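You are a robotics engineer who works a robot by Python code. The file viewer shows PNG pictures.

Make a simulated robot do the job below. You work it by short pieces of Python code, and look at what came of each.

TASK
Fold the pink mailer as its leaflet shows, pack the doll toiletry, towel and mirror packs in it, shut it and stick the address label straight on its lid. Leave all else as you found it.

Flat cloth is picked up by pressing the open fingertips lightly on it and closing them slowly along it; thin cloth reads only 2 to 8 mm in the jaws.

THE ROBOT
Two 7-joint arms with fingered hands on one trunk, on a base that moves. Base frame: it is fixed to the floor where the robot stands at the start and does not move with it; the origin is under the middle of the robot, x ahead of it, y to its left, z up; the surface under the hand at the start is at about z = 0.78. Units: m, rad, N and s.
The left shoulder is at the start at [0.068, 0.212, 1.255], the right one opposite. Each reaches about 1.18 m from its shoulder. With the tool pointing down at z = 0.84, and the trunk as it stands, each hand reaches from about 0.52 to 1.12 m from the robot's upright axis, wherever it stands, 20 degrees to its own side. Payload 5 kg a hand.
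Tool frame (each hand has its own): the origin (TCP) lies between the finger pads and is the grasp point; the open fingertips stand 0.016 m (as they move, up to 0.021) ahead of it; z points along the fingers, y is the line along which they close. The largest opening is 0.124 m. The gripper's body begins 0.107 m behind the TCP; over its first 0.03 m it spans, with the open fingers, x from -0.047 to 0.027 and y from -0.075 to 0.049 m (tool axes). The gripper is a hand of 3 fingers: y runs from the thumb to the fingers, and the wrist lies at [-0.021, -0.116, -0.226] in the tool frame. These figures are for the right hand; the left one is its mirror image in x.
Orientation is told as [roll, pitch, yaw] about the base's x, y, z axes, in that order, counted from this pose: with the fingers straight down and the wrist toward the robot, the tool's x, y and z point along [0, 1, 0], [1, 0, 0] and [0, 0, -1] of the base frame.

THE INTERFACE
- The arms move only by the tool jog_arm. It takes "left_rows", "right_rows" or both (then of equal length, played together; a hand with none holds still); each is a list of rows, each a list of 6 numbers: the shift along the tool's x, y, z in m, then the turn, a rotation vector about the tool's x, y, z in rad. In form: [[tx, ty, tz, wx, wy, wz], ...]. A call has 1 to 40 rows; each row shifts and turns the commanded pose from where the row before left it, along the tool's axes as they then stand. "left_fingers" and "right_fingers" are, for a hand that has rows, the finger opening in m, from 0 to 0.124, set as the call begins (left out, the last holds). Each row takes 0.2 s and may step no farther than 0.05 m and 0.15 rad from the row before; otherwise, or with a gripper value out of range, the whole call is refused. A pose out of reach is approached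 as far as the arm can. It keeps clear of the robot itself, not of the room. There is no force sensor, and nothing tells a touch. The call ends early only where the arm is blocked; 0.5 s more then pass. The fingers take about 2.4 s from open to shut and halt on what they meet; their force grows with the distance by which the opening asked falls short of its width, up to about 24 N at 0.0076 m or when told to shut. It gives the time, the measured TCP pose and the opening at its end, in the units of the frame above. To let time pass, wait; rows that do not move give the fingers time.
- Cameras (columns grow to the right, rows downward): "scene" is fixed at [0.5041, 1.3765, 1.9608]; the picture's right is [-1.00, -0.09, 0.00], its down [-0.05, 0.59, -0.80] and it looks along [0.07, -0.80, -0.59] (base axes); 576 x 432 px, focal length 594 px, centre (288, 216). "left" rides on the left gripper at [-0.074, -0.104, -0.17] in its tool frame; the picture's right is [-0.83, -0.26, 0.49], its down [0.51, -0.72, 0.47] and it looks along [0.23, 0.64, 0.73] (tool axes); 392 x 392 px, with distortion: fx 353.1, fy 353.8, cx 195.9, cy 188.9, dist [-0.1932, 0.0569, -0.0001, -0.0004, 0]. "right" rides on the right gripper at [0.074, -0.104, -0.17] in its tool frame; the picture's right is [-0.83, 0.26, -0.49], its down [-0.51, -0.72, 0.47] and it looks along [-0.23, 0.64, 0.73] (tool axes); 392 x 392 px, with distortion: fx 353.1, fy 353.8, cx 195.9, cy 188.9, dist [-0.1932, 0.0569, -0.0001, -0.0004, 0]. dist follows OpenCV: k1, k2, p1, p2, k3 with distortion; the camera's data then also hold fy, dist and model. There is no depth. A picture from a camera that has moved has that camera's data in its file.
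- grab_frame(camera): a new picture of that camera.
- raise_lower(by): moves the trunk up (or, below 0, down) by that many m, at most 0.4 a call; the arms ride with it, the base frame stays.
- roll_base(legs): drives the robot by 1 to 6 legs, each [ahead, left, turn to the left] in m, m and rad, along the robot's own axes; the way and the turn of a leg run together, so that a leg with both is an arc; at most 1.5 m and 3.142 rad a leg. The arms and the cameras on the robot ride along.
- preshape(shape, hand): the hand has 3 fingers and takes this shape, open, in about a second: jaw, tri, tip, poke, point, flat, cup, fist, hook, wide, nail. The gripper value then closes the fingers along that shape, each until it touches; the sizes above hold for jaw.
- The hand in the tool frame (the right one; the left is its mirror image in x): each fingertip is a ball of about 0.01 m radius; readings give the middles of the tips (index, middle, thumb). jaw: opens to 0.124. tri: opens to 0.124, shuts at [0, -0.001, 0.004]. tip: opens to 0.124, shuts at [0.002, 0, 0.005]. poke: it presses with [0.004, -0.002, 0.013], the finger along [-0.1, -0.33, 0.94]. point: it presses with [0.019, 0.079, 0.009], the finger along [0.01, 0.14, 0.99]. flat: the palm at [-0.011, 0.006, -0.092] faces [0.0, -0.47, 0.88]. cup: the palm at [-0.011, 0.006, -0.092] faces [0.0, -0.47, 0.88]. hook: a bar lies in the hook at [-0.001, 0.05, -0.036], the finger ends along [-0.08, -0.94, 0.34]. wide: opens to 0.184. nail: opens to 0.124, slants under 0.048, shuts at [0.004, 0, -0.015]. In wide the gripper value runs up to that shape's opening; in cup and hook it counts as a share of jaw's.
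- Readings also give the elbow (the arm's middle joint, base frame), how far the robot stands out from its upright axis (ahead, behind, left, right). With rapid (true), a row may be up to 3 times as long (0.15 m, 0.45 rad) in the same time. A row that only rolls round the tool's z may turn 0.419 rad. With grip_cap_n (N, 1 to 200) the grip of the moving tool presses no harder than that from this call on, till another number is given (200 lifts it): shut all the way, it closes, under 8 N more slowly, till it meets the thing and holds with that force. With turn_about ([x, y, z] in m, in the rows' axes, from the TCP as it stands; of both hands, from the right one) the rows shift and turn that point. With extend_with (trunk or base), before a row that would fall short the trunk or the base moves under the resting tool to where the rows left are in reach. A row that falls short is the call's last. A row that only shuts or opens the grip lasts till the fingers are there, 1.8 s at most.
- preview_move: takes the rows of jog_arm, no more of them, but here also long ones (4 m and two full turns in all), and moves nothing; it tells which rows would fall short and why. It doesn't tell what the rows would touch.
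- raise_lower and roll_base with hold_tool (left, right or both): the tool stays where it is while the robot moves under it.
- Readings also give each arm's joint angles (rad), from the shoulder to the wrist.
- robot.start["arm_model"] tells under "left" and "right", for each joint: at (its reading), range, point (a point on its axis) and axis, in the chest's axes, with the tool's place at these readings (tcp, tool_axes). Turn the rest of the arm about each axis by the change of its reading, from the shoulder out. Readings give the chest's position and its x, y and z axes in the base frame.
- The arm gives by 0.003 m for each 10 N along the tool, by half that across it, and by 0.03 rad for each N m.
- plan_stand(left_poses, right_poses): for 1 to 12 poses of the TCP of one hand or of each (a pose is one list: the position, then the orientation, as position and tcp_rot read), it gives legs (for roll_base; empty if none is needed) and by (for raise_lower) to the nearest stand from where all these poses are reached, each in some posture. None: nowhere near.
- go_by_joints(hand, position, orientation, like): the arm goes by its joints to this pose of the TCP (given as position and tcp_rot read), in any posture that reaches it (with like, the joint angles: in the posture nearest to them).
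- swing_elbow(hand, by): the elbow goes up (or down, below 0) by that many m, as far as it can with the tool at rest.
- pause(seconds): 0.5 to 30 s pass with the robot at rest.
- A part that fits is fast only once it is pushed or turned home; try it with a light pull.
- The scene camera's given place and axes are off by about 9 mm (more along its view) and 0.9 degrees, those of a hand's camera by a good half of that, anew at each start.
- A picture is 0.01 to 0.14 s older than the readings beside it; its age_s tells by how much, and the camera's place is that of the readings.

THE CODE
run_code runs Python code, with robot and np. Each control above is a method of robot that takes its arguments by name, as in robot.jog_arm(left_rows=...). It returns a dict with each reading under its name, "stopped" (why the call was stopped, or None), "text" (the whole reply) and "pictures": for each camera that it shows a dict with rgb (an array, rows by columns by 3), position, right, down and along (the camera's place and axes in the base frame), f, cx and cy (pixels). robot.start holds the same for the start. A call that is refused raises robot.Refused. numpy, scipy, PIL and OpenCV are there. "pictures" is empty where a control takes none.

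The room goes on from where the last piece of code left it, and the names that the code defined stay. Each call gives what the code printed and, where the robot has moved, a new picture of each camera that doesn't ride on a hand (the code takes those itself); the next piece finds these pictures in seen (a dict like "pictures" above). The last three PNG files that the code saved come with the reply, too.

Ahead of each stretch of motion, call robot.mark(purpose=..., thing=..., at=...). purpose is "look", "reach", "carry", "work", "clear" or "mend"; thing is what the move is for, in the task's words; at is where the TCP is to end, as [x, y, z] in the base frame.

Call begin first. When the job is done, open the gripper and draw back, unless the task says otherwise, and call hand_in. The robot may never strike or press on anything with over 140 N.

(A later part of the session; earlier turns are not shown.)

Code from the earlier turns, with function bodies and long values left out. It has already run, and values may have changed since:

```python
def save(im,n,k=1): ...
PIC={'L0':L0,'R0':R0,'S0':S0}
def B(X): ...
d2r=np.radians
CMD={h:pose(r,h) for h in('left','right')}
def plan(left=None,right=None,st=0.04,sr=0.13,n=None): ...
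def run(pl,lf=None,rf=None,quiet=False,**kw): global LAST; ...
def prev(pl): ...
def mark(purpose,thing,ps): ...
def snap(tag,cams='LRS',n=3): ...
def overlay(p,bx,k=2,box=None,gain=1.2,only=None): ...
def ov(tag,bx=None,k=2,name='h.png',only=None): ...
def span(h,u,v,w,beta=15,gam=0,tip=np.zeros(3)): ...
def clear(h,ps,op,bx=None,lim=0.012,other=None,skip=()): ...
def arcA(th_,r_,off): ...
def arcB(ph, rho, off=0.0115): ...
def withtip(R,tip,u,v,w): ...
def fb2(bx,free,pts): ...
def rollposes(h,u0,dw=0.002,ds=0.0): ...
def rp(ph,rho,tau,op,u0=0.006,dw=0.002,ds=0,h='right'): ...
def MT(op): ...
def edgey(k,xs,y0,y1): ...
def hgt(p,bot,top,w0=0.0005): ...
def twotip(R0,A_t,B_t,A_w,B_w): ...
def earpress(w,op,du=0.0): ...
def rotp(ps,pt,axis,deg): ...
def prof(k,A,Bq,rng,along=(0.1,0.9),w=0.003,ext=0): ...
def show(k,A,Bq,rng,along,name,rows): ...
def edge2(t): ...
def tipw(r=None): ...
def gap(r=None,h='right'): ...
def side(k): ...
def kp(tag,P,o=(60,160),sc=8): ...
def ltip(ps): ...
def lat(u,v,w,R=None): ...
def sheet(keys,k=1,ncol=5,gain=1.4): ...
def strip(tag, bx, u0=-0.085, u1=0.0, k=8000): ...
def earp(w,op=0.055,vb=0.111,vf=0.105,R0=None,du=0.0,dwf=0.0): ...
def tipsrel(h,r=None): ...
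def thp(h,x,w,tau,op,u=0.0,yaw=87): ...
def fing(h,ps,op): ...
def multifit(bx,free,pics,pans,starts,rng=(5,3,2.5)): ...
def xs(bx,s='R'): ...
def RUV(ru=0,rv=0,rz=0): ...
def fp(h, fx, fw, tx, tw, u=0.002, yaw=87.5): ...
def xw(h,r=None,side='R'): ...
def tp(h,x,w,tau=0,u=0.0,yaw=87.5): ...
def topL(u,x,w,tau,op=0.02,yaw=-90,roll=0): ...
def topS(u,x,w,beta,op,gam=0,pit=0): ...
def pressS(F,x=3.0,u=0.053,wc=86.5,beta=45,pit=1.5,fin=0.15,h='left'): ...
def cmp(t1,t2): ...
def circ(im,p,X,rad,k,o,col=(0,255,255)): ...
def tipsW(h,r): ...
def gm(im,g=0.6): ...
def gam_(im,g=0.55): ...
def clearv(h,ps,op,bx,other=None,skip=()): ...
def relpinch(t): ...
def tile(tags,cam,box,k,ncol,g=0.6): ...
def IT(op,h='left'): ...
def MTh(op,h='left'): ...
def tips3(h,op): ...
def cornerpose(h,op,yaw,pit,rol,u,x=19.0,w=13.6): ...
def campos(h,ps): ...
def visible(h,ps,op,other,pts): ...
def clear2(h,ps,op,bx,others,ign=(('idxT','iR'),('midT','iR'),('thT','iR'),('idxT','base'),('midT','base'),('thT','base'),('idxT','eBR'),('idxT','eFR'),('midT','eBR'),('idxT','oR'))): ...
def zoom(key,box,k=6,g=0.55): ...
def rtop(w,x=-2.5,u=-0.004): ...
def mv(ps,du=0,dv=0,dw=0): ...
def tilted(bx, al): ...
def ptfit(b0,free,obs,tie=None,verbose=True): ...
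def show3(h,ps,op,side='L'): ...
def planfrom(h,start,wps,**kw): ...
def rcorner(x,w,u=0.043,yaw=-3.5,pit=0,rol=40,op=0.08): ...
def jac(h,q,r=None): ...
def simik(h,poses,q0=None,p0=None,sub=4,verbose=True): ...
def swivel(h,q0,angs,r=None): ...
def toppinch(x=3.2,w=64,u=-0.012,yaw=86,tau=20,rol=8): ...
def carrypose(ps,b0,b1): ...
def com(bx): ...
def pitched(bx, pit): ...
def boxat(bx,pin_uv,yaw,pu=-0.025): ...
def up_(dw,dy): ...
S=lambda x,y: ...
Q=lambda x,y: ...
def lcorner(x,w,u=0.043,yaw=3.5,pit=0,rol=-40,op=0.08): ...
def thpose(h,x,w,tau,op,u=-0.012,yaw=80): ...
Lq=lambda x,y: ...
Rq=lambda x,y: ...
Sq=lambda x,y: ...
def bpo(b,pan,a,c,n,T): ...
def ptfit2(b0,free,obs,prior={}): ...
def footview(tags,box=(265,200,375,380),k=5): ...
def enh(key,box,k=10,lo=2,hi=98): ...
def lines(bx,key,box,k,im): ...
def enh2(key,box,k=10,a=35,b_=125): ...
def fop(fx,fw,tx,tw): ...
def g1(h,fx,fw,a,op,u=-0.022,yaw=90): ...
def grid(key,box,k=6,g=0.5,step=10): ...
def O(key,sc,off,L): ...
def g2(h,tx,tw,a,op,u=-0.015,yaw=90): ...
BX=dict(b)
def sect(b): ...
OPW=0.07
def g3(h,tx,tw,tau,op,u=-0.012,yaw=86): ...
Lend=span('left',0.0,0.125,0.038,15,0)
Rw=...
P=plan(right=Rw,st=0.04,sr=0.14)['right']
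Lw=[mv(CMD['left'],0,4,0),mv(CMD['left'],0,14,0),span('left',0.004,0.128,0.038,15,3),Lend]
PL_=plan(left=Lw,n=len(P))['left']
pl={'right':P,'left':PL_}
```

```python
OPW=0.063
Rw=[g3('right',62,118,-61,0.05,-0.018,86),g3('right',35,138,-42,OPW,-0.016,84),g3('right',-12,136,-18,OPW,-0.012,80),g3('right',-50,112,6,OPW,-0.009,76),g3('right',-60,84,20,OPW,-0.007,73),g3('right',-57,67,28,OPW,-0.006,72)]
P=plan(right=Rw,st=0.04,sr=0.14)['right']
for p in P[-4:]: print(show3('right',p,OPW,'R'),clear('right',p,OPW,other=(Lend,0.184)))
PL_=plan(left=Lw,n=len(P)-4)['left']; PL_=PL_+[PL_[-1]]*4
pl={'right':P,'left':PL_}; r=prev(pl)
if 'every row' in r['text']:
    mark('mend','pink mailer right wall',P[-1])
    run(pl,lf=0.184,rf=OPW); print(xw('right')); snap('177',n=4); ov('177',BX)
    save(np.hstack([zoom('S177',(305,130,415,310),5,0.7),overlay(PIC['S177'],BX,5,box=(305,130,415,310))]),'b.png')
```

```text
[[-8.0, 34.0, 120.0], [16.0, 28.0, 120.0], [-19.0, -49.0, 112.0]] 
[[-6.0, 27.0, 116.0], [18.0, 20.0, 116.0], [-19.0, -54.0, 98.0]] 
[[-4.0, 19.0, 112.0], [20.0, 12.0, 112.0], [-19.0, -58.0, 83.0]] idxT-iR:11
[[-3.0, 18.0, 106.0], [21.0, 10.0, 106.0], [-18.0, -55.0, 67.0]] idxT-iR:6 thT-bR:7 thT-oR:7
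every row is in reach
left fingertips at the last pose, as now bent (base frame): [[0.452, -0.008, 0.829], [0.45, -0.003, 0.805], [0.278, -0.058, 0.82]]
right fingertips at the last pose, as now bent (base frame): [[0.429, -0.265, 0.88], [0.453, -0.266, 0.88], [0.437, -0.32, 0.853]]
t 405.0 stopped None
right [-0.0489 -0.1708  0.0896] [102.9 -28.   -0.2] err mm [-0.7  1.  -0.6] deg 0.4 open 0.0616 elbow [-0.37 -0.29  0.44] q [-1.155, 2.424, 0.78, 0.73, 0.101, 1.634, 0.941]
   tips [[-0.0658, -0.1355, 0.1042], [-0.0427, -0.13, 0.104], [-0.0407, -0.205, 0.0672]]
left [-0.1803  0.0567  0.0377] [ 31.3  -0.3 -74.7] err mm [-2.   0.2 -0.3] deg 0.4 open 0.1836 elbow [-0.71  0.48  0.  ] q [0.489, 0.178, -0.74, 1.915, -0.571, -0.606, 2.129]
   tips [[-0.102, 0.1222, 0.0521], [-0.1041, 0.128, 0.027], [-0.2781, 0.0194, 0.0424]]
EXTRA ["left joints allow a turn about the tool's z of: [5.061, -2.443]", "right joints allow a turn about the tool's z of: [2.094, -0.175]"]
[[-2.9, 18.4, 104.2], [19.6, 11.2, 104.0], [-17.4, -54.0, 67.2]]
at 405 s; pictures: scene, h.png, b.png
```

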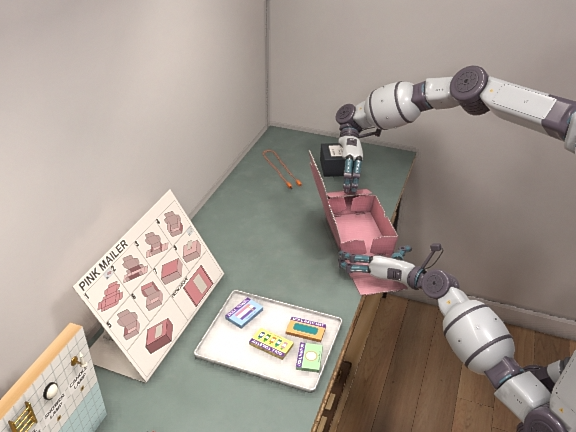

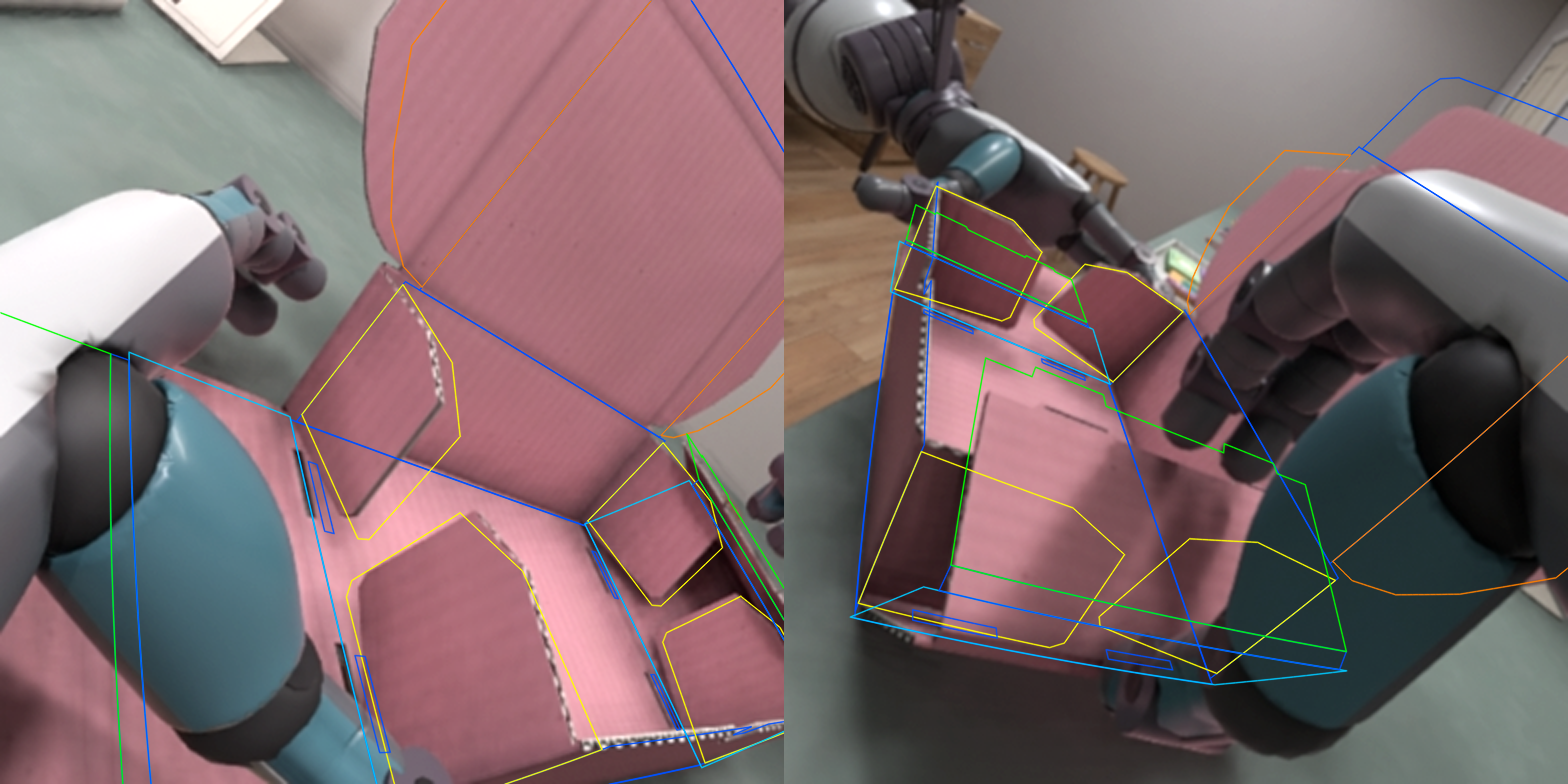

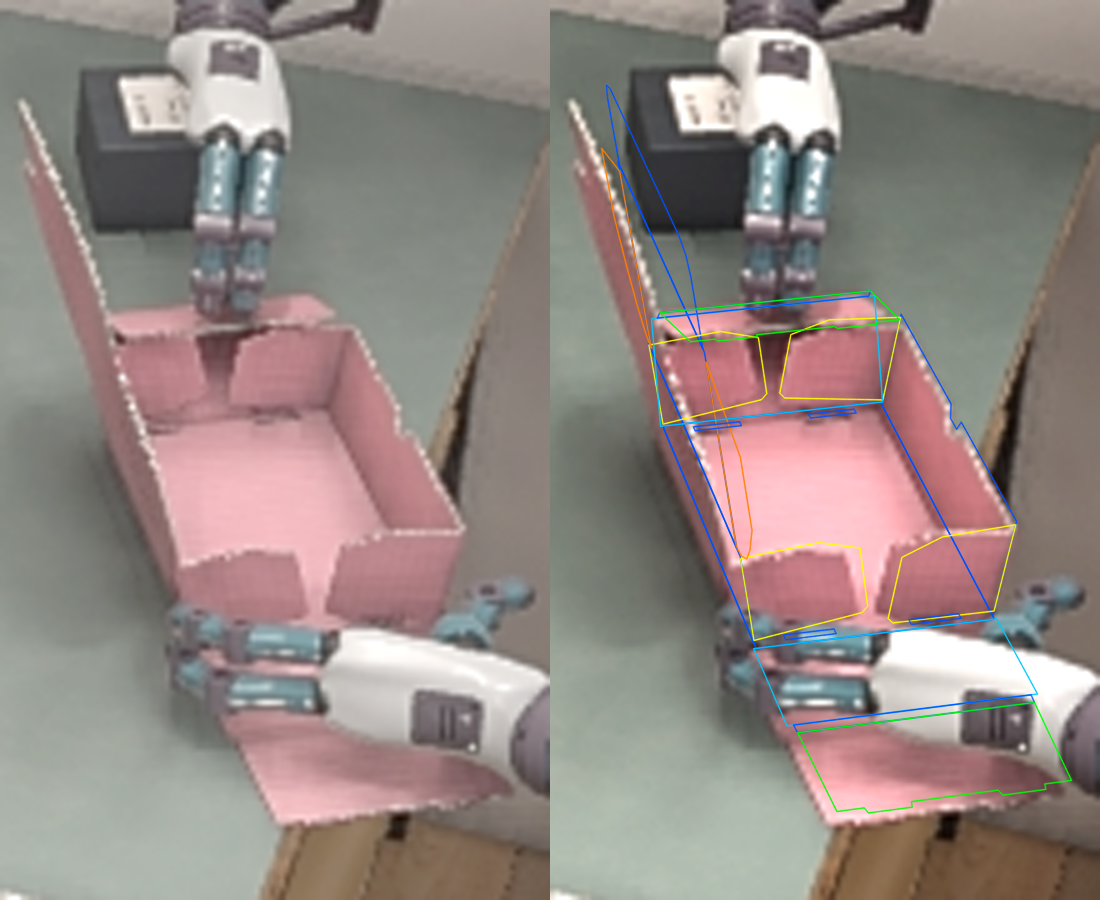

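```python
save(np.hstack([zoom('L177',(0,0,392,392),2,0.5),zoom('R177',(0,0,392,392),2,0.45)]),'a.png')
obs=O('R177',2,(784,0),[('front',-0.1495,-0.113,0,919,446),('front',-0.1495,0.113,0,933,184),('iR',-0.0702,-0.26505,-0.0013,988,392),('iR',-0.073,-0.19555,-0.0013,942,640),('oR',-0.0775,-0.1885,0,912,643)])
obs+=O('L177',2,(0,0),[('back',0.1495,0.113,0,385,263),('base',0.076,0.116,0.001,281,411),('front',-0.1495,0.113,0,582,746),('base',0.054,0.109,0.0013,297,450),('base',0.026,0.109,0.0013,314,517),('base',-0.026,0.109,0.0013,341,644),('lid',0.1485,-0.105,0,652,428)])
obs+=O('S177',5,(0,0,305,130),[('iL',0.0702,0.26505,0,281,822),('front',-0.1495,0.113,0,463,528),('iR',-0.073,-0.19555,0,310,294)])
b=ptfit2(dict(BX,oR=50,back=74),['u','v','yaw','oR','bR','iR','front','back'],obs,prior={'bR':(56,4)})
BX=dict(b); print(sect(b)); print(xw('right'),xw('left',side='L'))
ov('177',BX)
```

```text
{'u': np.float64(-0.1146), 'v': np.float64(-0.0422), 'yaw': np.float64(30.5551), 'oR': np.float64(43.1629), 'bR': np.float64(53.7453), 'iR': np.float64(58.6651), 'front': np.float64(82.0879), 'back': np.float64(76.8984)} [[0.4, -9.9], [3.4, -2.4], [1.3, 1.1], [-0.2, -6.2], [-0.3, 0.6], [2.0, -0.6], [-1.9, -3.1], [4.3, -0.0], [1.7, 0.9], [-0.2, -2.6], [1.5, 0.7], [-0.9, 0.4], [0.2, 0.3], [1.8, 1.0], [0.8, 1.2]]
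[('oR', np.float64(-52.9), np.float64(51.8)), ('iR', np.float64(-52.0), np.float64(58.8)), ('iR', np.float64(15.3), np.float64(89.4))]
[[-5.4, 10.7, 104.2], [17.3, 3.8, 104.0], [-19.1, -61.9, 67.2]] [[94.5, -19.1, 52.1], [95.6, -25.1, 27.0], [-109.5, -20.1, 42.4]]
at 405 s; pictures: a.png, h.png
```

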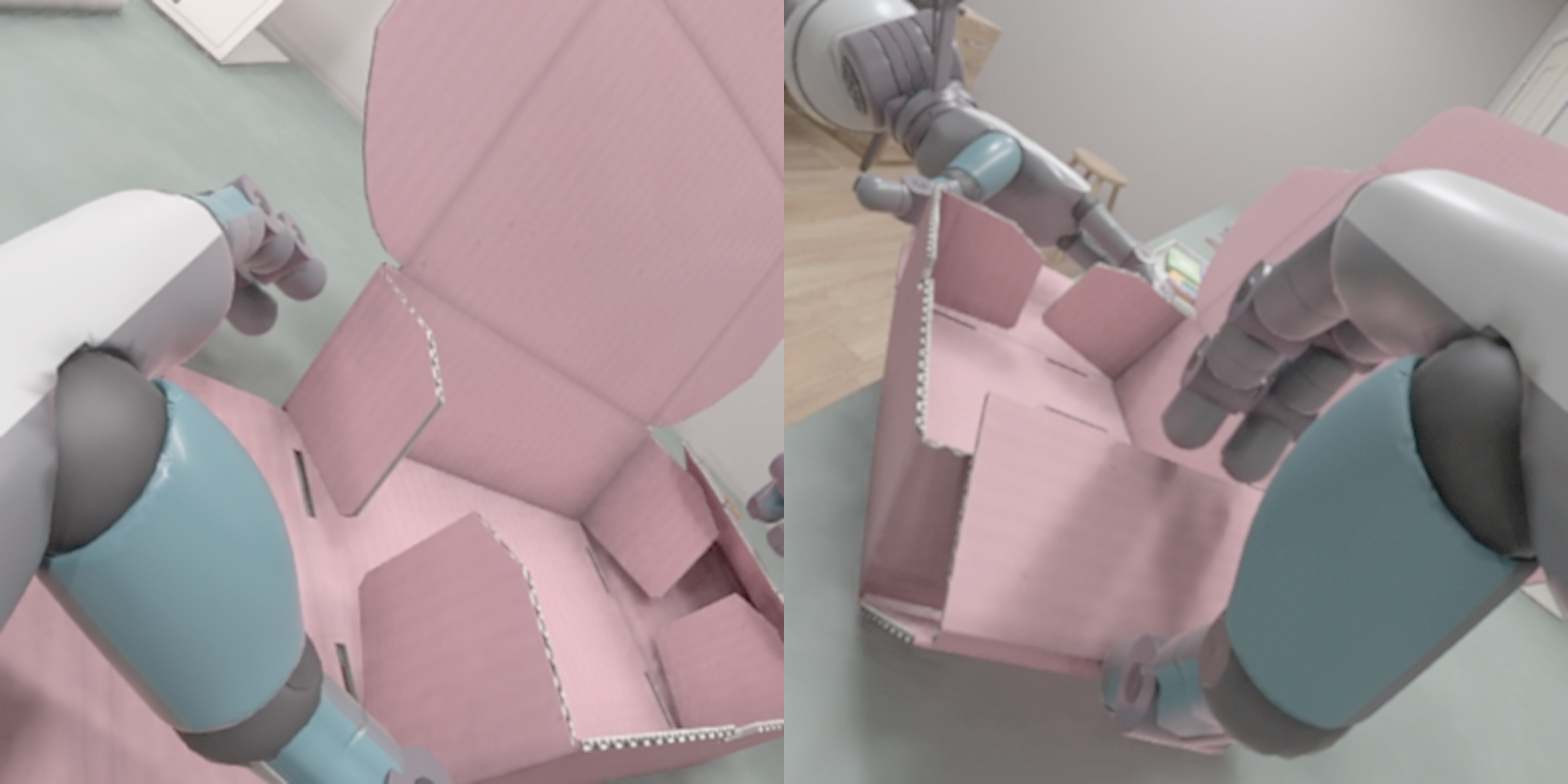

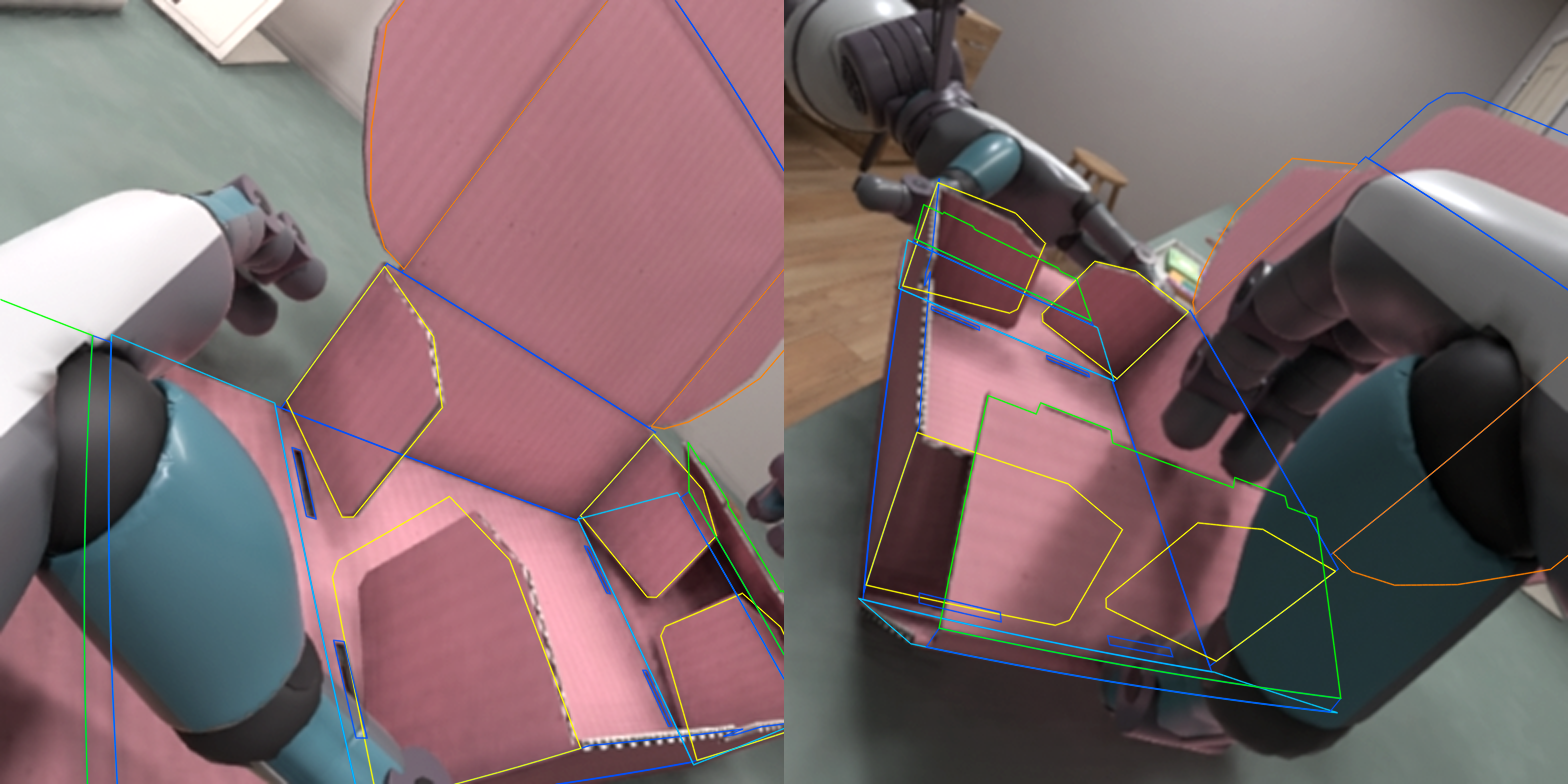

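```python
Rw=[g3('right',-66,66,27,OPW,-0.008,72),g3('right',-66,58,26,OPW,-0.008,72),g3('right',-60,52,26,OPW,-0.008,72),g3('right',-50,49,27,OPW,-0.008,72),g3('right',-44,49,27,OPW,-0.008,72)]
for p in Rw: print(show3('right',p,OPW,'R'),clear('right',p,OPW,bx=dict(BX,oR=52)))
Lpre=span('left',0.0,0.118,0.038,15,-1)
PL_=plan(left=[Lpre],n=len(Rw))['left']
print(show3('left',Lpre,0.184),clear('left',Lpre,0.184))
pl={'right':Rw,'left':PL_}; r=prev(pl)
if 'every row' in r['text']:
    run(pl); print(xw('right')); snap('178',n=4); ov('178',dict(BX,oR=66,bR=57,iR=57))
    save(np.hstack([zoom('L178',(0,0,392,392),2,0.5),zoom('R178',(0,0,392,392),2,0.45)]),'a.png')
    save(np.hstack([zoom('S178',(305,130,415,310),5,0.7),overlay(PIC['S178'],dict(BX,oR=66,bR=57,iR=57),5,box=(305,130,415,310))]),'b.png')
```

```text
[[-5.0, 9.0, 103.0], [19.0, 2.0, 103.0], [-20.0, -64.0, 66.0]] thT-bR:10 thT-oR:10 thT-iR:10
[[-5.0, 10.0, 94.0], [19.0, 2.0, 94.0], [-20.0, -64.0, 58.0]] idxT-iR:1 thT-bR:8 thT-oR:8 midT-eBR:10
[[-5.0, 16.0, 88.0], [19.0, 8.0, 88.0], [-20.0, -58.0, 52.0]] idxT-iR:-6 thT-bR:4 thT-oR:4 midT-eBR:4
[[-5.0, 25.0, 86.0], [19.0, 18.0, 86.0], [-20.0, -48.0, 49.0]] idxT-iR:-9 thT-bR:-3 thT-oR:-3 midT-eBR:7
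[[-5.0, 31.0, 86.0], [19.0, 24.0, 86.0], [-20.0, -42.0, 49.0]] midT-iR:-10 thT-bR:-8 thT-oR:-8 midT-eBR:12
[[102.0, -20.0, 52.0], [101.0, -26.0, 27.0], [-103.0, -20.0, 43.0]] 
every row is in reach
left fingertips at the last pose, as now bent (base frame): [[0.464, 0.006, 0.832], [0.463, 0.012, 0.808], [0.268, -0.051, 0.822]]
right fingertips at the last pose, as now bent (base frame): [[0.424, -0.235, 0.866], [0.448, -0.236, 0.866], [0.43, -0.31, 0.83]]
t 406.5 stopped None
right [-0.0605 -0.1523  0.0717] [102.9 -27.6  -0.3] err mm [-1.7  1.2  0.1] deg 0.7 open 0.0638 elbow [-0.37 -0.3   0.44] q [-1.14, 2.407, 0.766, 0.831, 0.091, 1.548, 0.929]
   tips [[-0.0778, -0.116, 0.0851], [-0.0549, -0.1098, 0.0866], [-0.0523, -0.1878, 0.0491]]
left [-0.1783  0.059   0.0378] [ 31.8  -0.2 -75.2] err mm [-3.6 -0.5 -0.2] deg 0.4 open 0.1836 elbow [-0.72  0.48  0.  ] q [0.483, 0.173, -0.726, 1.908, -0.579, -0.593, 2.138]
   tips [[-0.1005, 0.1253, 0.0519], [-0.1026, 0.1309, 0.0267], [-0.2757, 0.0209, 0.0425]]
EXTRA ["left joints allow a turn about the tool's z of: [5.061, -2.443]", "right joints allow a turn about the tool's z of: [2.094, -0.524]"]
[[-5.8, 33.6, 85.1], [17.1, 27.4, 86.6], [-20.3, -41.1, 49.1]]
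at 407 s; pictures: scene, h.png, a.png, b.png
```

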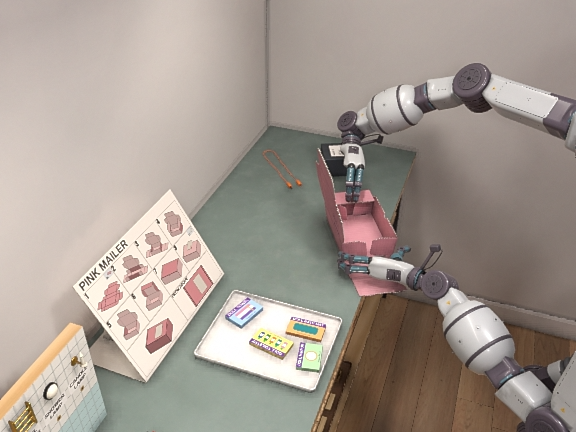

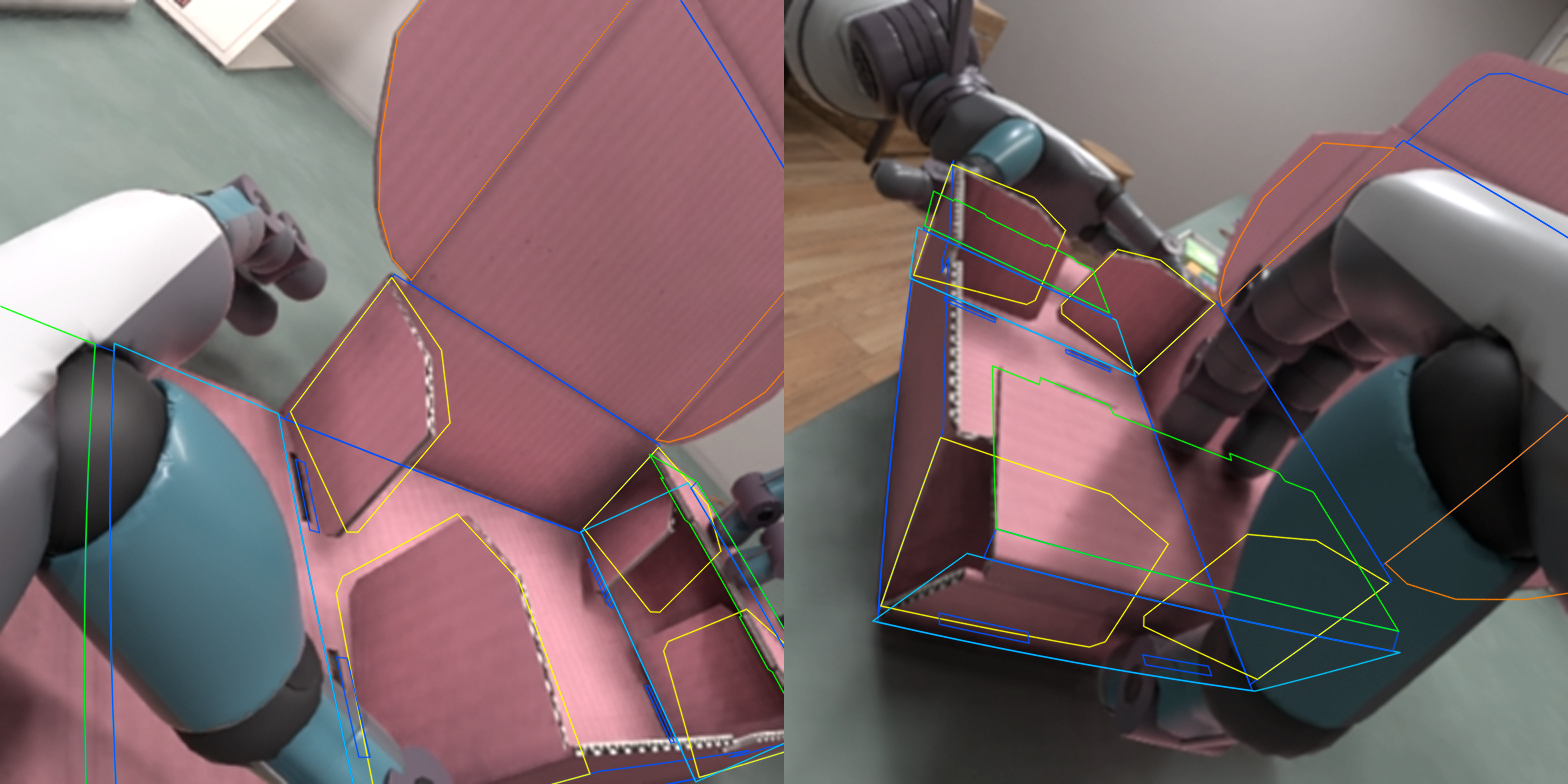

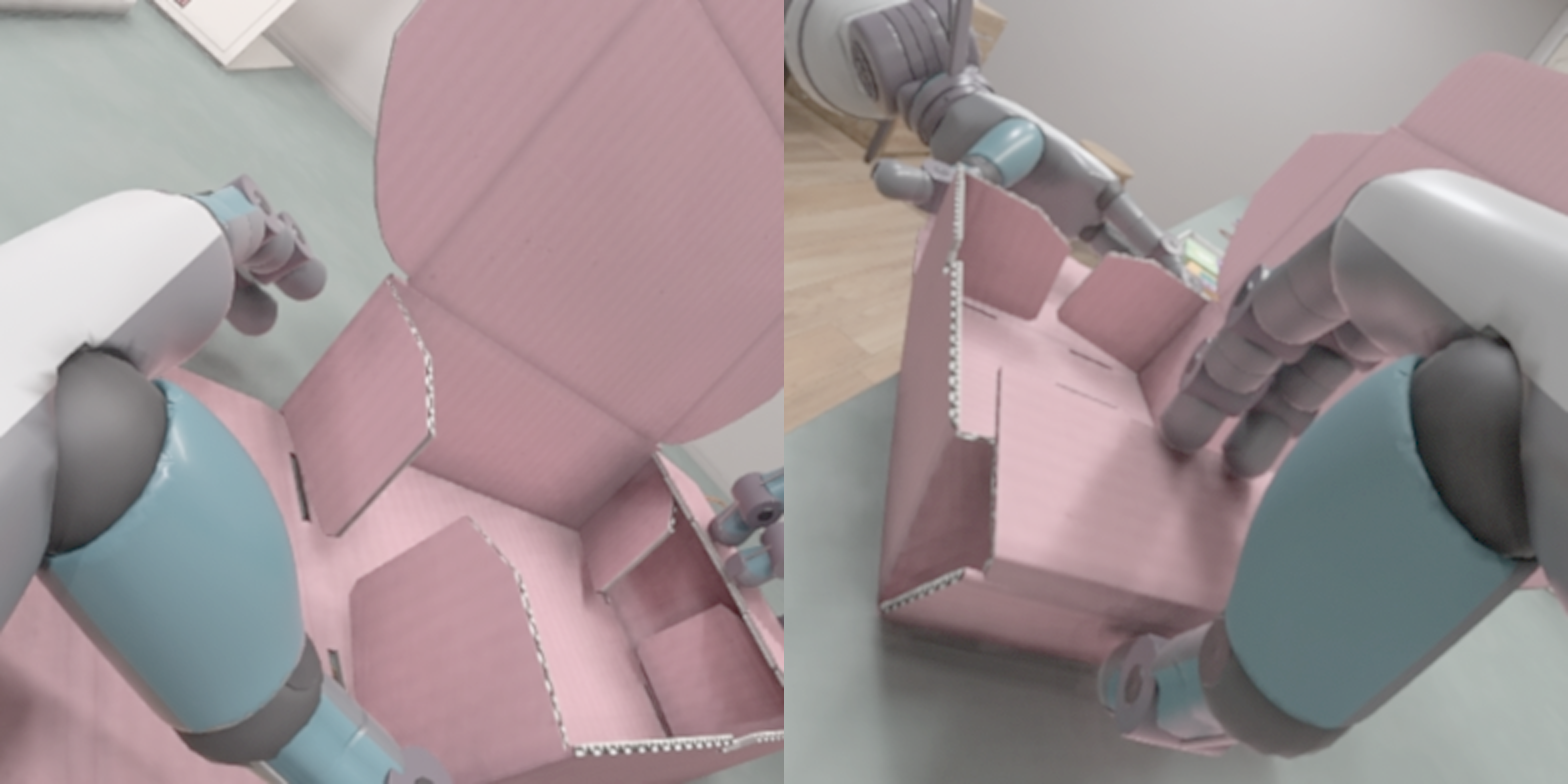

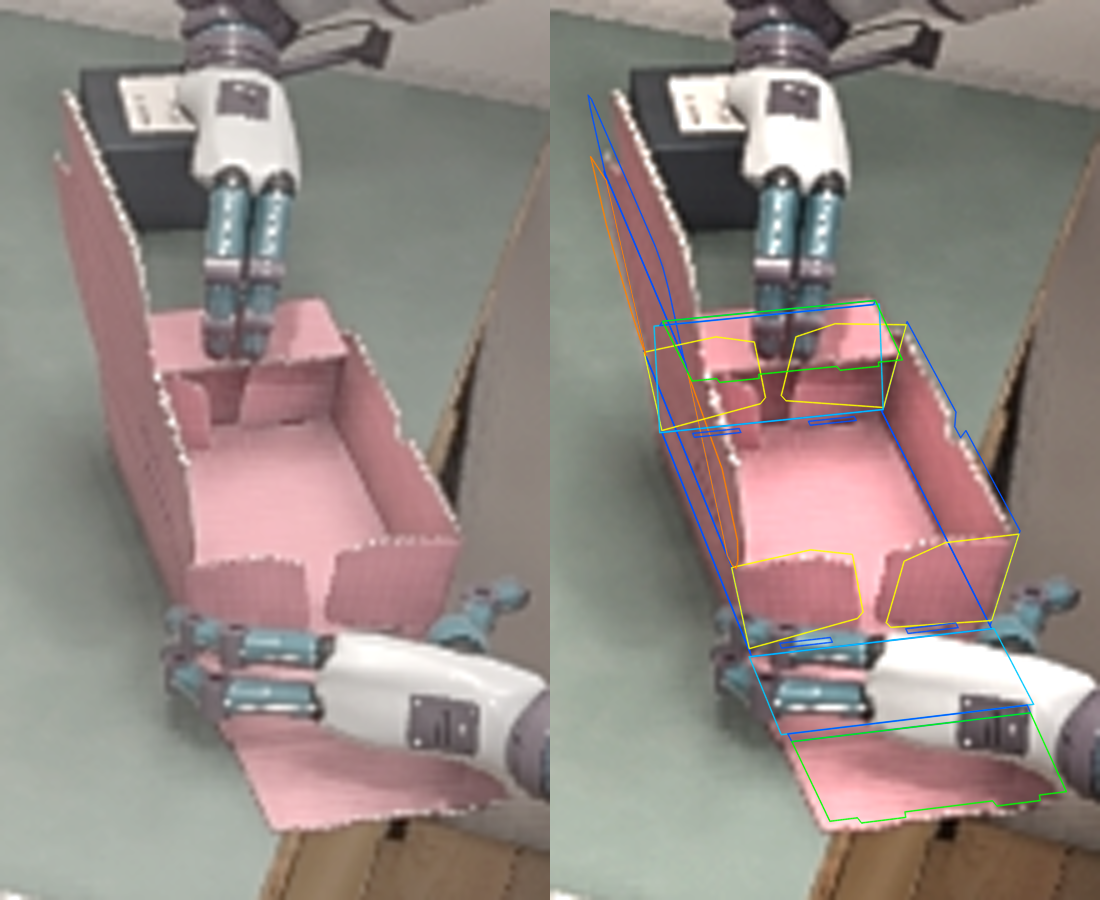

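```python
obs=O('R178',2,(784,0),[('front',-0.1495,-0.113,0,953,427),('front',-0.1495,0.113,0,960,170),('iR',-0.0702,-0.26505,-0.0013,1001,368),('oR',-0.0775,-0.1885,0,965,572),('oR',-0.0775,-0.116,0,882,610),('bR',-0.073,-0.19555,-0.0013,996,556)])
obs+=O('L178',2,(0,0),[('back',0.1495,0.113,0,389,275),('base',0.076,0.116,0.001,277,410),('front',-0.1495,0.113,0,572,750),('base',0.054,0.109,0.0013,293,453),('base',0.026,0.109,0.0013,308,520),('base',-0.026,0.109,0.0013,332,650),('lid',0.1485,-0.105,0,658,443)])
obs+=O('S178',5,(0,0,305,130),[('iL',0.0702,0.26505,0,274,826),('front',-0.1495,0.113,0,460,538),('iR',-0.073,-0.19555,0,322,298)])
b=ptfit2(dict(BX,oR=60,back=80),['u','v','yaw','oR','bR','iR','front','back'],obs,prior={'bR':(56,4)})
BX=dict(b); print(sect(b)); print(xw('right'),xw('left',side='L'))
for gam in (0,-1,-2):
  for du in (0,0.002,0.004):
    ps=span('left',du,0.089,0.038,15,gam); print(gam,du,show3('left',ps,0.184),clear('left',ps,0.184,lim=0.009))
```

```text
{'u': np.float64(-0.1146), 'v': np.float64(-0.0374), 'yaw': np.float64(29.978), 'oR': np.float64(59.5279), 'bR': np.float64(54.2154), 'iR': np.float64(62.5863), 'front': np.float64(83.2715), 'back': np.float64(81.2421)} [[0.8, -2.7], [1.6, -3.9], [0.7, 0.4], [-0.1, 1.0], [-1.9, -0.1], [0.2, -1.2], [2.3, -2.5], [-1.9, -1.8], [4.6, 0.1], [1.3, 0.5], [-0.4, -2.6], [1.3, 0.4], [-0.4, 0.9], [0.2, 0.5], [1.3, 0.1], [0.4, 1.1]]
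[('oR', np.float64(-36.8), np.float64(64.7)), ('iR', np.float64(-33.9), np.float64(71.1)), ('iR', np.float64(39.9), np.float64(75.9))]
[[-7.4, 29.5, 85.1], [15.6, 23.5, 86.6], [-21.1, -45.3, 49.1]] [[93.5, -18.0, 51.9], [94.5, -23.8, 26.7], [-110.5, -15.0, 42.5]]
0 0 [[102.0, 11.0, 52.0], [102.0, 5.0, 27.0], [-103.0, 8.0, 43.0]] th-eFL:-0 th-front:-0 idxT-eBL:4 idxT-back:4
0 0.002 [[104.0, 11.0, 52.0], [104.0, 5.0, 27.0], [-101.0, 8.0, 43.0]] th-eFL:-2 th-front:-2 idx-back:6 idx-eBL:6
0 0.004 [[106.0, 11.0, 52.0], [106.0, 5.0, 27.0], [-98.0, 8.0, 43.0]] th-eFL:-3 th-front:-3 idx-back:7 idx-eBL:7
-1 0 [[102.0, 9.0, 52.0], [101.0, 3.0, 27.0], [-103.0, 9.0, 43.0]] th-eFL:-1 th-front:-1 idxT-eBL:4 idxT-back:4
-1 0.002 [[104.0, 9.0, 52.0], [103.0, 3.0, 27.0], [-101.0, 9.0, 43.0]] th-eFL:-3 th-front:-3 idxT-eBL:6 idxT-back:6
-1 0.004 [[106.0, 9.0, 52.0], [105.0, 3.0, 27.0], [-99.0, 9.0, 43.0]] th-eFL:-4 th-front:-4 idxT-back:8 idxT-eBL:8
-2 0 [[101.0, 7.0, 52.0], [101.0, 1.0, 27.0], [-103.0, 11.0, 43.0]] th-eFL:-2 th-front:-2 idxT-eBL:4 idxT-back:4
-2 0.002 [[103.0, 7.0, 52.0], [103.0, 1.0, 27.0], [-101.0, 11.0, 43.0]] th-eFL:-3 th-front:-3 idxT-eBL:6 idxT-back:6
-2 0.004 [[105.0, 7.0, 52.0], [105.0, 1.0, 27.0], [-99.0, 11.0, 43.0]] th-eFL:-5 th-front:-5 idxT-back:7 idxT-eBL:7
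at 407 s; pictures: none, as the robot has not moved
```

```python
SP=span('left',0.001,0.088,0.038,15,0)
Lw=[span('left',0.002,0.114,0.038,15,0),span('left',0.002,0.104,0.038,15,0),span('left',0.0015,0.094,0.038,15,0),SP]
mark('work','pink mailer front and back walls',SP)
pl={'left':Lw,'right':[CMD['right']]*len(Lw)}; prev(pl); run(pl,quiet=True)
print(xw('left',side='L'))
p=mv(SP,0,-1,0)
pl={'left':[p]*3,'right':[CMD['right']]*3}
run(pl,lf=0.162)
print(xw('left',side='L'),xw('right'))
snap('179',n=4); ov('179',dict(BX,front=90,back=90))
save(np.hstack([zoom('L179',(0,0,392,392),2,0.5),zoom('R179',(0,0,392,392),2,0.45)]),'a.png')
save(np.hstack([zoom('S179',(305,130,415,310),5,0.7),overlay(PIC['S179'],dict(BX,front=90,back=90),5,box=(305,130,415,310))]),'b.png')
```

```text
every row is in reach
left fingertips at the last pose, as now bent (base frame): [[0.476, -0.02, 0.832], [0.476, -0.015, 0.808], [0.279, -0.072, 0.822]]
right fingertips at the last pose, as now bent (base frame): [[0.424, -0.234, 0.865], [0.448, -0.234, 0.867], [0.43, -0.311, 0.829]]
[[99.4, 9.4, 52.4], [100.6, 3.5, 27.3], [-105.5, 5.8, 42.2]]
t 408.9 stopped None
left [-0.1595  0.0395  0.0375] [ 30.1  -0.3 -75. ] err mm [-2.3  1.1 -0.5] deg 0.4 open 0.1704 elbow [-0.69  0.47  0.01] q [0.536, 0.154, -0.749, 1.85, -0.546, -0.581, 2.124]
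   tips [[-0.0842, 0.0931, 0.0499], [-0.0874, 0.099, 0.025], [-0.2488, 0.0024, 0.0405]]
right [-0.0601 -0.1527  0.0726] [102.8 -27.3  -0.2] err mm [-1.3  0.8  1. ] deg 0.4 open 0.0615 elbow [-0.37 -0.3   0.45] q [-1.147, 2.409, 0.766, 0.826, 0.093, 1.546, 0.927]
   tips [[-0.0777, -0.117, 0.0875], [-0.0534, -0.1143, 0.0868], [-0.052, -0.1875, 0.0499]]
EXTRA ["left joints allow a turn about the tool's z of: [5.236, -2.443]", "right joints allow a turn about the tool's z of: [2.094, -0.524]"]
[[91.6, 18.2, 49.9], [91.7, 11.4, 25.0], [-96.4, 14.5, 40.5]] [[-7.8, 28.7, 87.5], [14.6, 18.9, 86.8], [-20.7, -45.2, 49.9]]
at 410 s; pictures: scene, h.png, a.png, b.png
```

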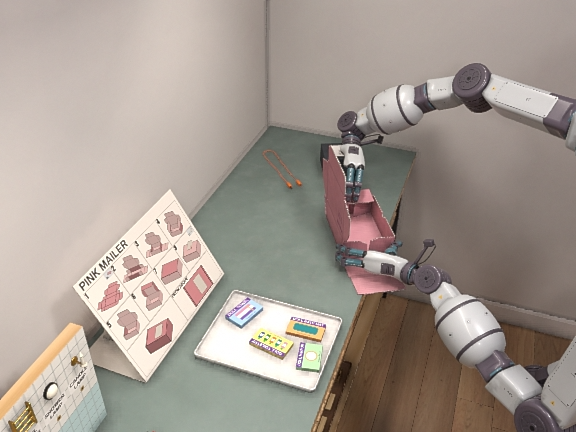

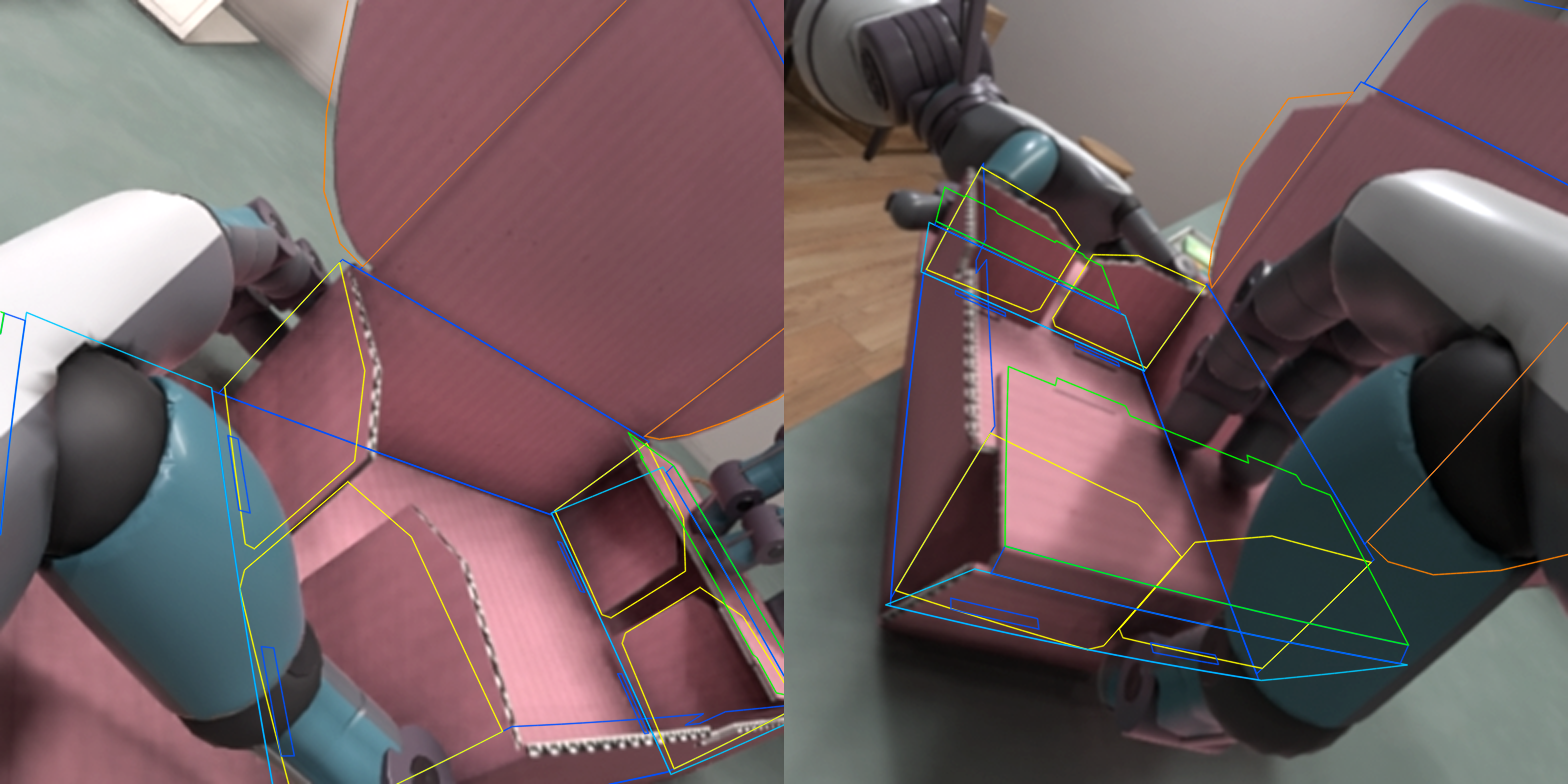

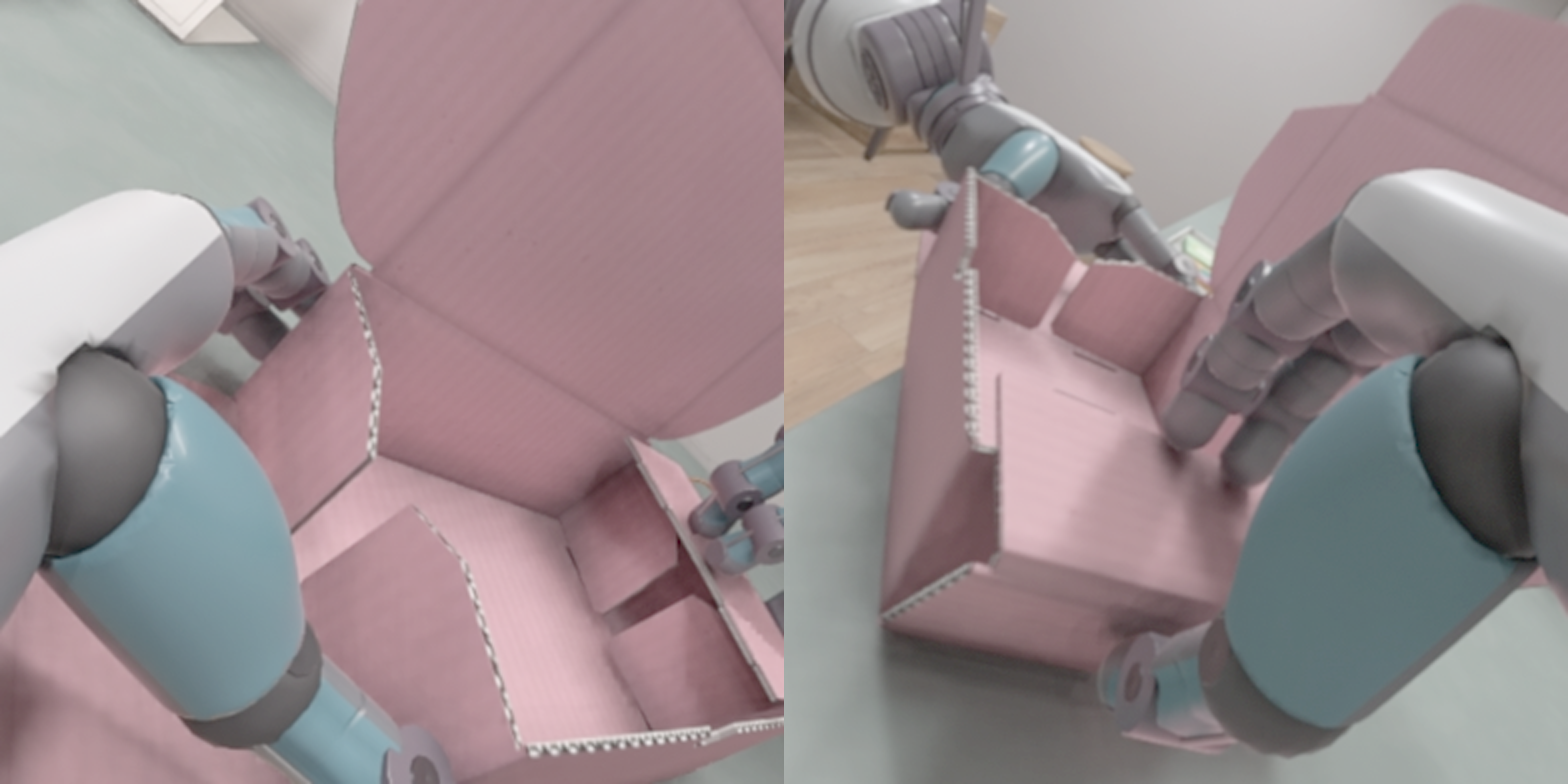

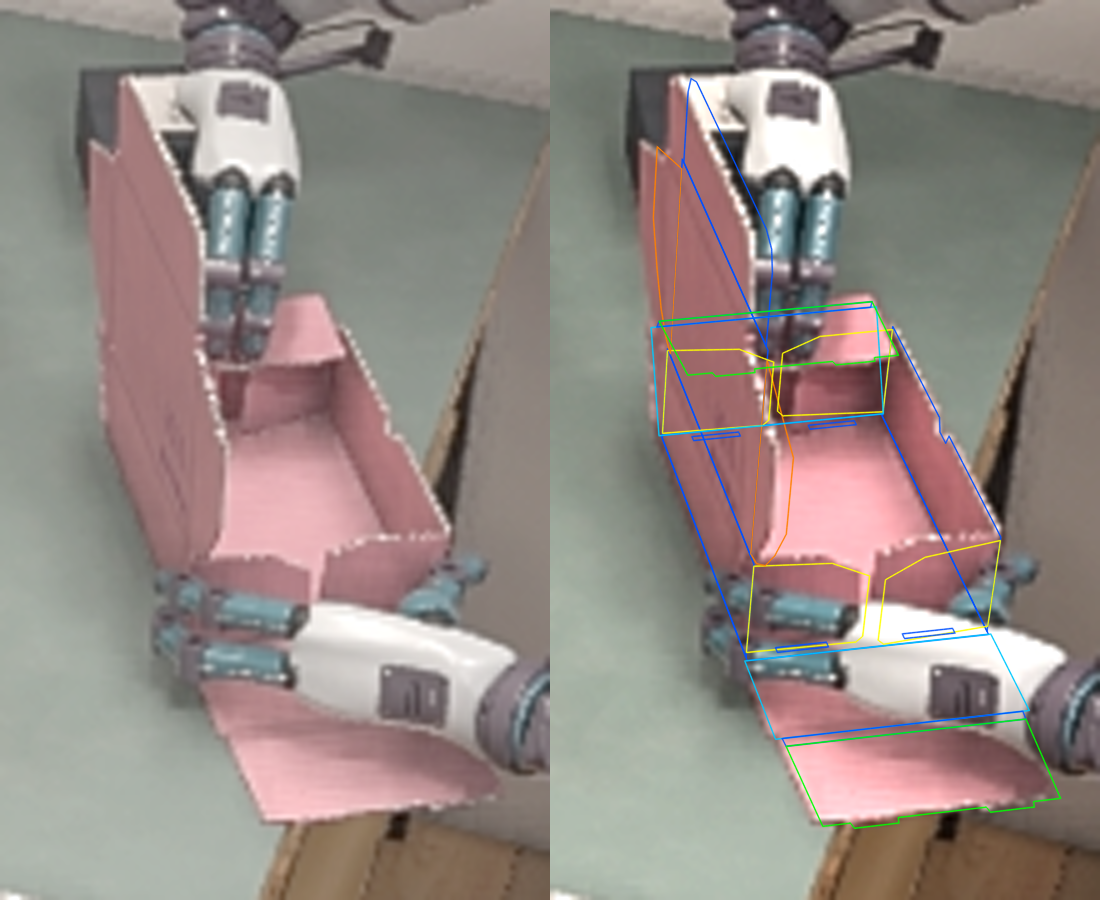

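```python
obs=O('R179',2,(784,0),[('front',-0.1495,-0.113,0,973,443),('front',-0.1495,0.113,0,971,171),('iR',-0.0702,-0.26505,-0.0013,1001,375),('oR',-0.0775,-0.1885,0,973,566),('oR',-0.0775,-0.116,0,885,619),('bR',-0.073,-0.19555,-0.0013,1002,550)])
obs+=O('L179',2,(0,0),[('back',0.1495,0.113,0,353,267),('front',-0.1495,0.113,0,526,750),('front',-0.1495,0.01,0,708,735),('lid',0.1485,-0.105,0,648,437),('iR',0.0702,-0.26505,0,628,436),('back',0.078,-0.112,0.0013,558,519)])
b=ptfit2(dict(BX,oR=62,back=89,front=89),['u','v','yaw','oR','bR','iR','front','back'],obs,prior={'bR':(56,4)})
BX=dict(b); print(sect(b)); print(xw('right'),xw('left',side='L'))
Rw=[fp('right',36,80,-36,50,-0.008,74),fp('right',39,75,-31,50,-0.008,76),fp('right',42,67,-26,50,-0.009,78),fp('right',42.7,60,-21.6,50,-0.009,80)]
for p in Rw: print(show3('right',p,0.048,'R'),clear('right',p,0.048,skip=('oR','bR','iR')))
pl={'right':Rw,'left':[CMD['left']]*len(Rw)}; r=prev(pl)
mark('work','pink mailer right side wall',tp('right',4,35,-8,-0.01,88))
if 'every row' in r['text']:
    run(pl,rf=0.052); print(xw('right'),gap()); snap('180',n=3)
    save(np.hstack([zoom('L180',(0,0,392,392),2,0.5),zoom('R180',(0,0,392,392),2,0.45)]),'a.png')
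```

```text
{'u': np.float64(-0.1127), 'v': np.float64(-0.0418), 'yaw': np.float64(29.6762), 'oR': np.float64(61.8492), 'bR': np.float64(54.2886), 'iR': np.float64(64.2135), 'front': np.float64(86.0776), 'back': np.float64(89.461)} [[0.3, -6.8], [2.2, -4.5], [0.9, -0.5], [-0.2, 2.0], [-1.7, -1.6], [1.3, -0.7], [1.3, -1.9], [3.3, 0.2], [4.3, -2.2], [-0.2, 2.2], [-1.0, 1.9], [0.1, -0.7]]
[('oR', np.float64(-34.2), np.float64(66.1)), ('iR', np.float64(-31.1), np.float64(72.5)), ('iR', np.float64(42.9), np.float64(72.0))]
[[-6.8, 33.3, 87.5], [15.7, 23.7, 86.8], [-19.4, -40.6, 49.9]] [[91.6, 13.0, 49.9], [91.7, 6.2, 25.0], [-96.4, 10.3, 40.5]]
[[-8.0, 33.0, 78.0], [16.0, 26.0, 78.0], [-17.0, -31.0, 52.0]] 
[[-9.0, 37.0, 73.0], [15.0, 31.0, 73.0], [-16.0, -28.0, 51.0]] 
[[-11.0, 42.0, 66.0], [13.0, 37.0, 66.0], [-16.0, -25.0, 51.0]] thT-eFR:11
[[-12.0, 45.0, 60.0], [13.0, 41.0, 60.0], [-15.0, -23.0, 50.0]] thT-eFR:9
every row is in reach
left fingertips at the last pose, as now bent (base frame): [[0.47, -0.031, 0.83], [0.469, -0.026, 0.805], [0.29, -0.078, 0.82]]
right fingertips at the last pose, as now bent (base frame): [[0.414, -0.216, 0.84], [0.439, -0.214, 0.841], [0.43, -0.298, 0.829]]
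t 411.8 stopped None
right [-0.0669 -0.1378  0.0759] [109.2 -12.1  -0.9] err mm [ 1.2  0.7 16.9] deg 3.5 open 0.0556 elbow [-0.37 -0.29  0.51] q [-0.974, 2.428, 0.646, 1.038, -0.098, 1.337, 0.946]
   tips [[-0.0841, -0.1075, 0.0792], [-0.0641, -0.0992, 0.0822], [-0.0548, -0.1744, 0.0637]]
left [-0.1591  0.0395  0.0379] [ 30.1  -0.3 -75. ] err mm [-1.9  1.1 -0.1] deg 0.4 open 0.1681 elbow [-0.69  0.47  0.01] q [0.538, 0.152, -0.747, 1.845, -0.548, -0.579, 2.124]
   tips [[-0.0851, 0.0909, 0.0484], [-0.0857, 0.0957, 0.0251], [-0.243, 0.0013, 0.0393]]
EXTRA ["left joints allow a turn about the tool's z of: [5.236, -2.443]", "right joints allow a turn about the tool's z of: [4.538, -6.109]"]
[[-7.7, 44.8, 79.2], [13.8, 42.0, 82.2], [-15.4, -27.9, 63.7]] 0.0535
at 412 s; pictures: scene, a.png
```

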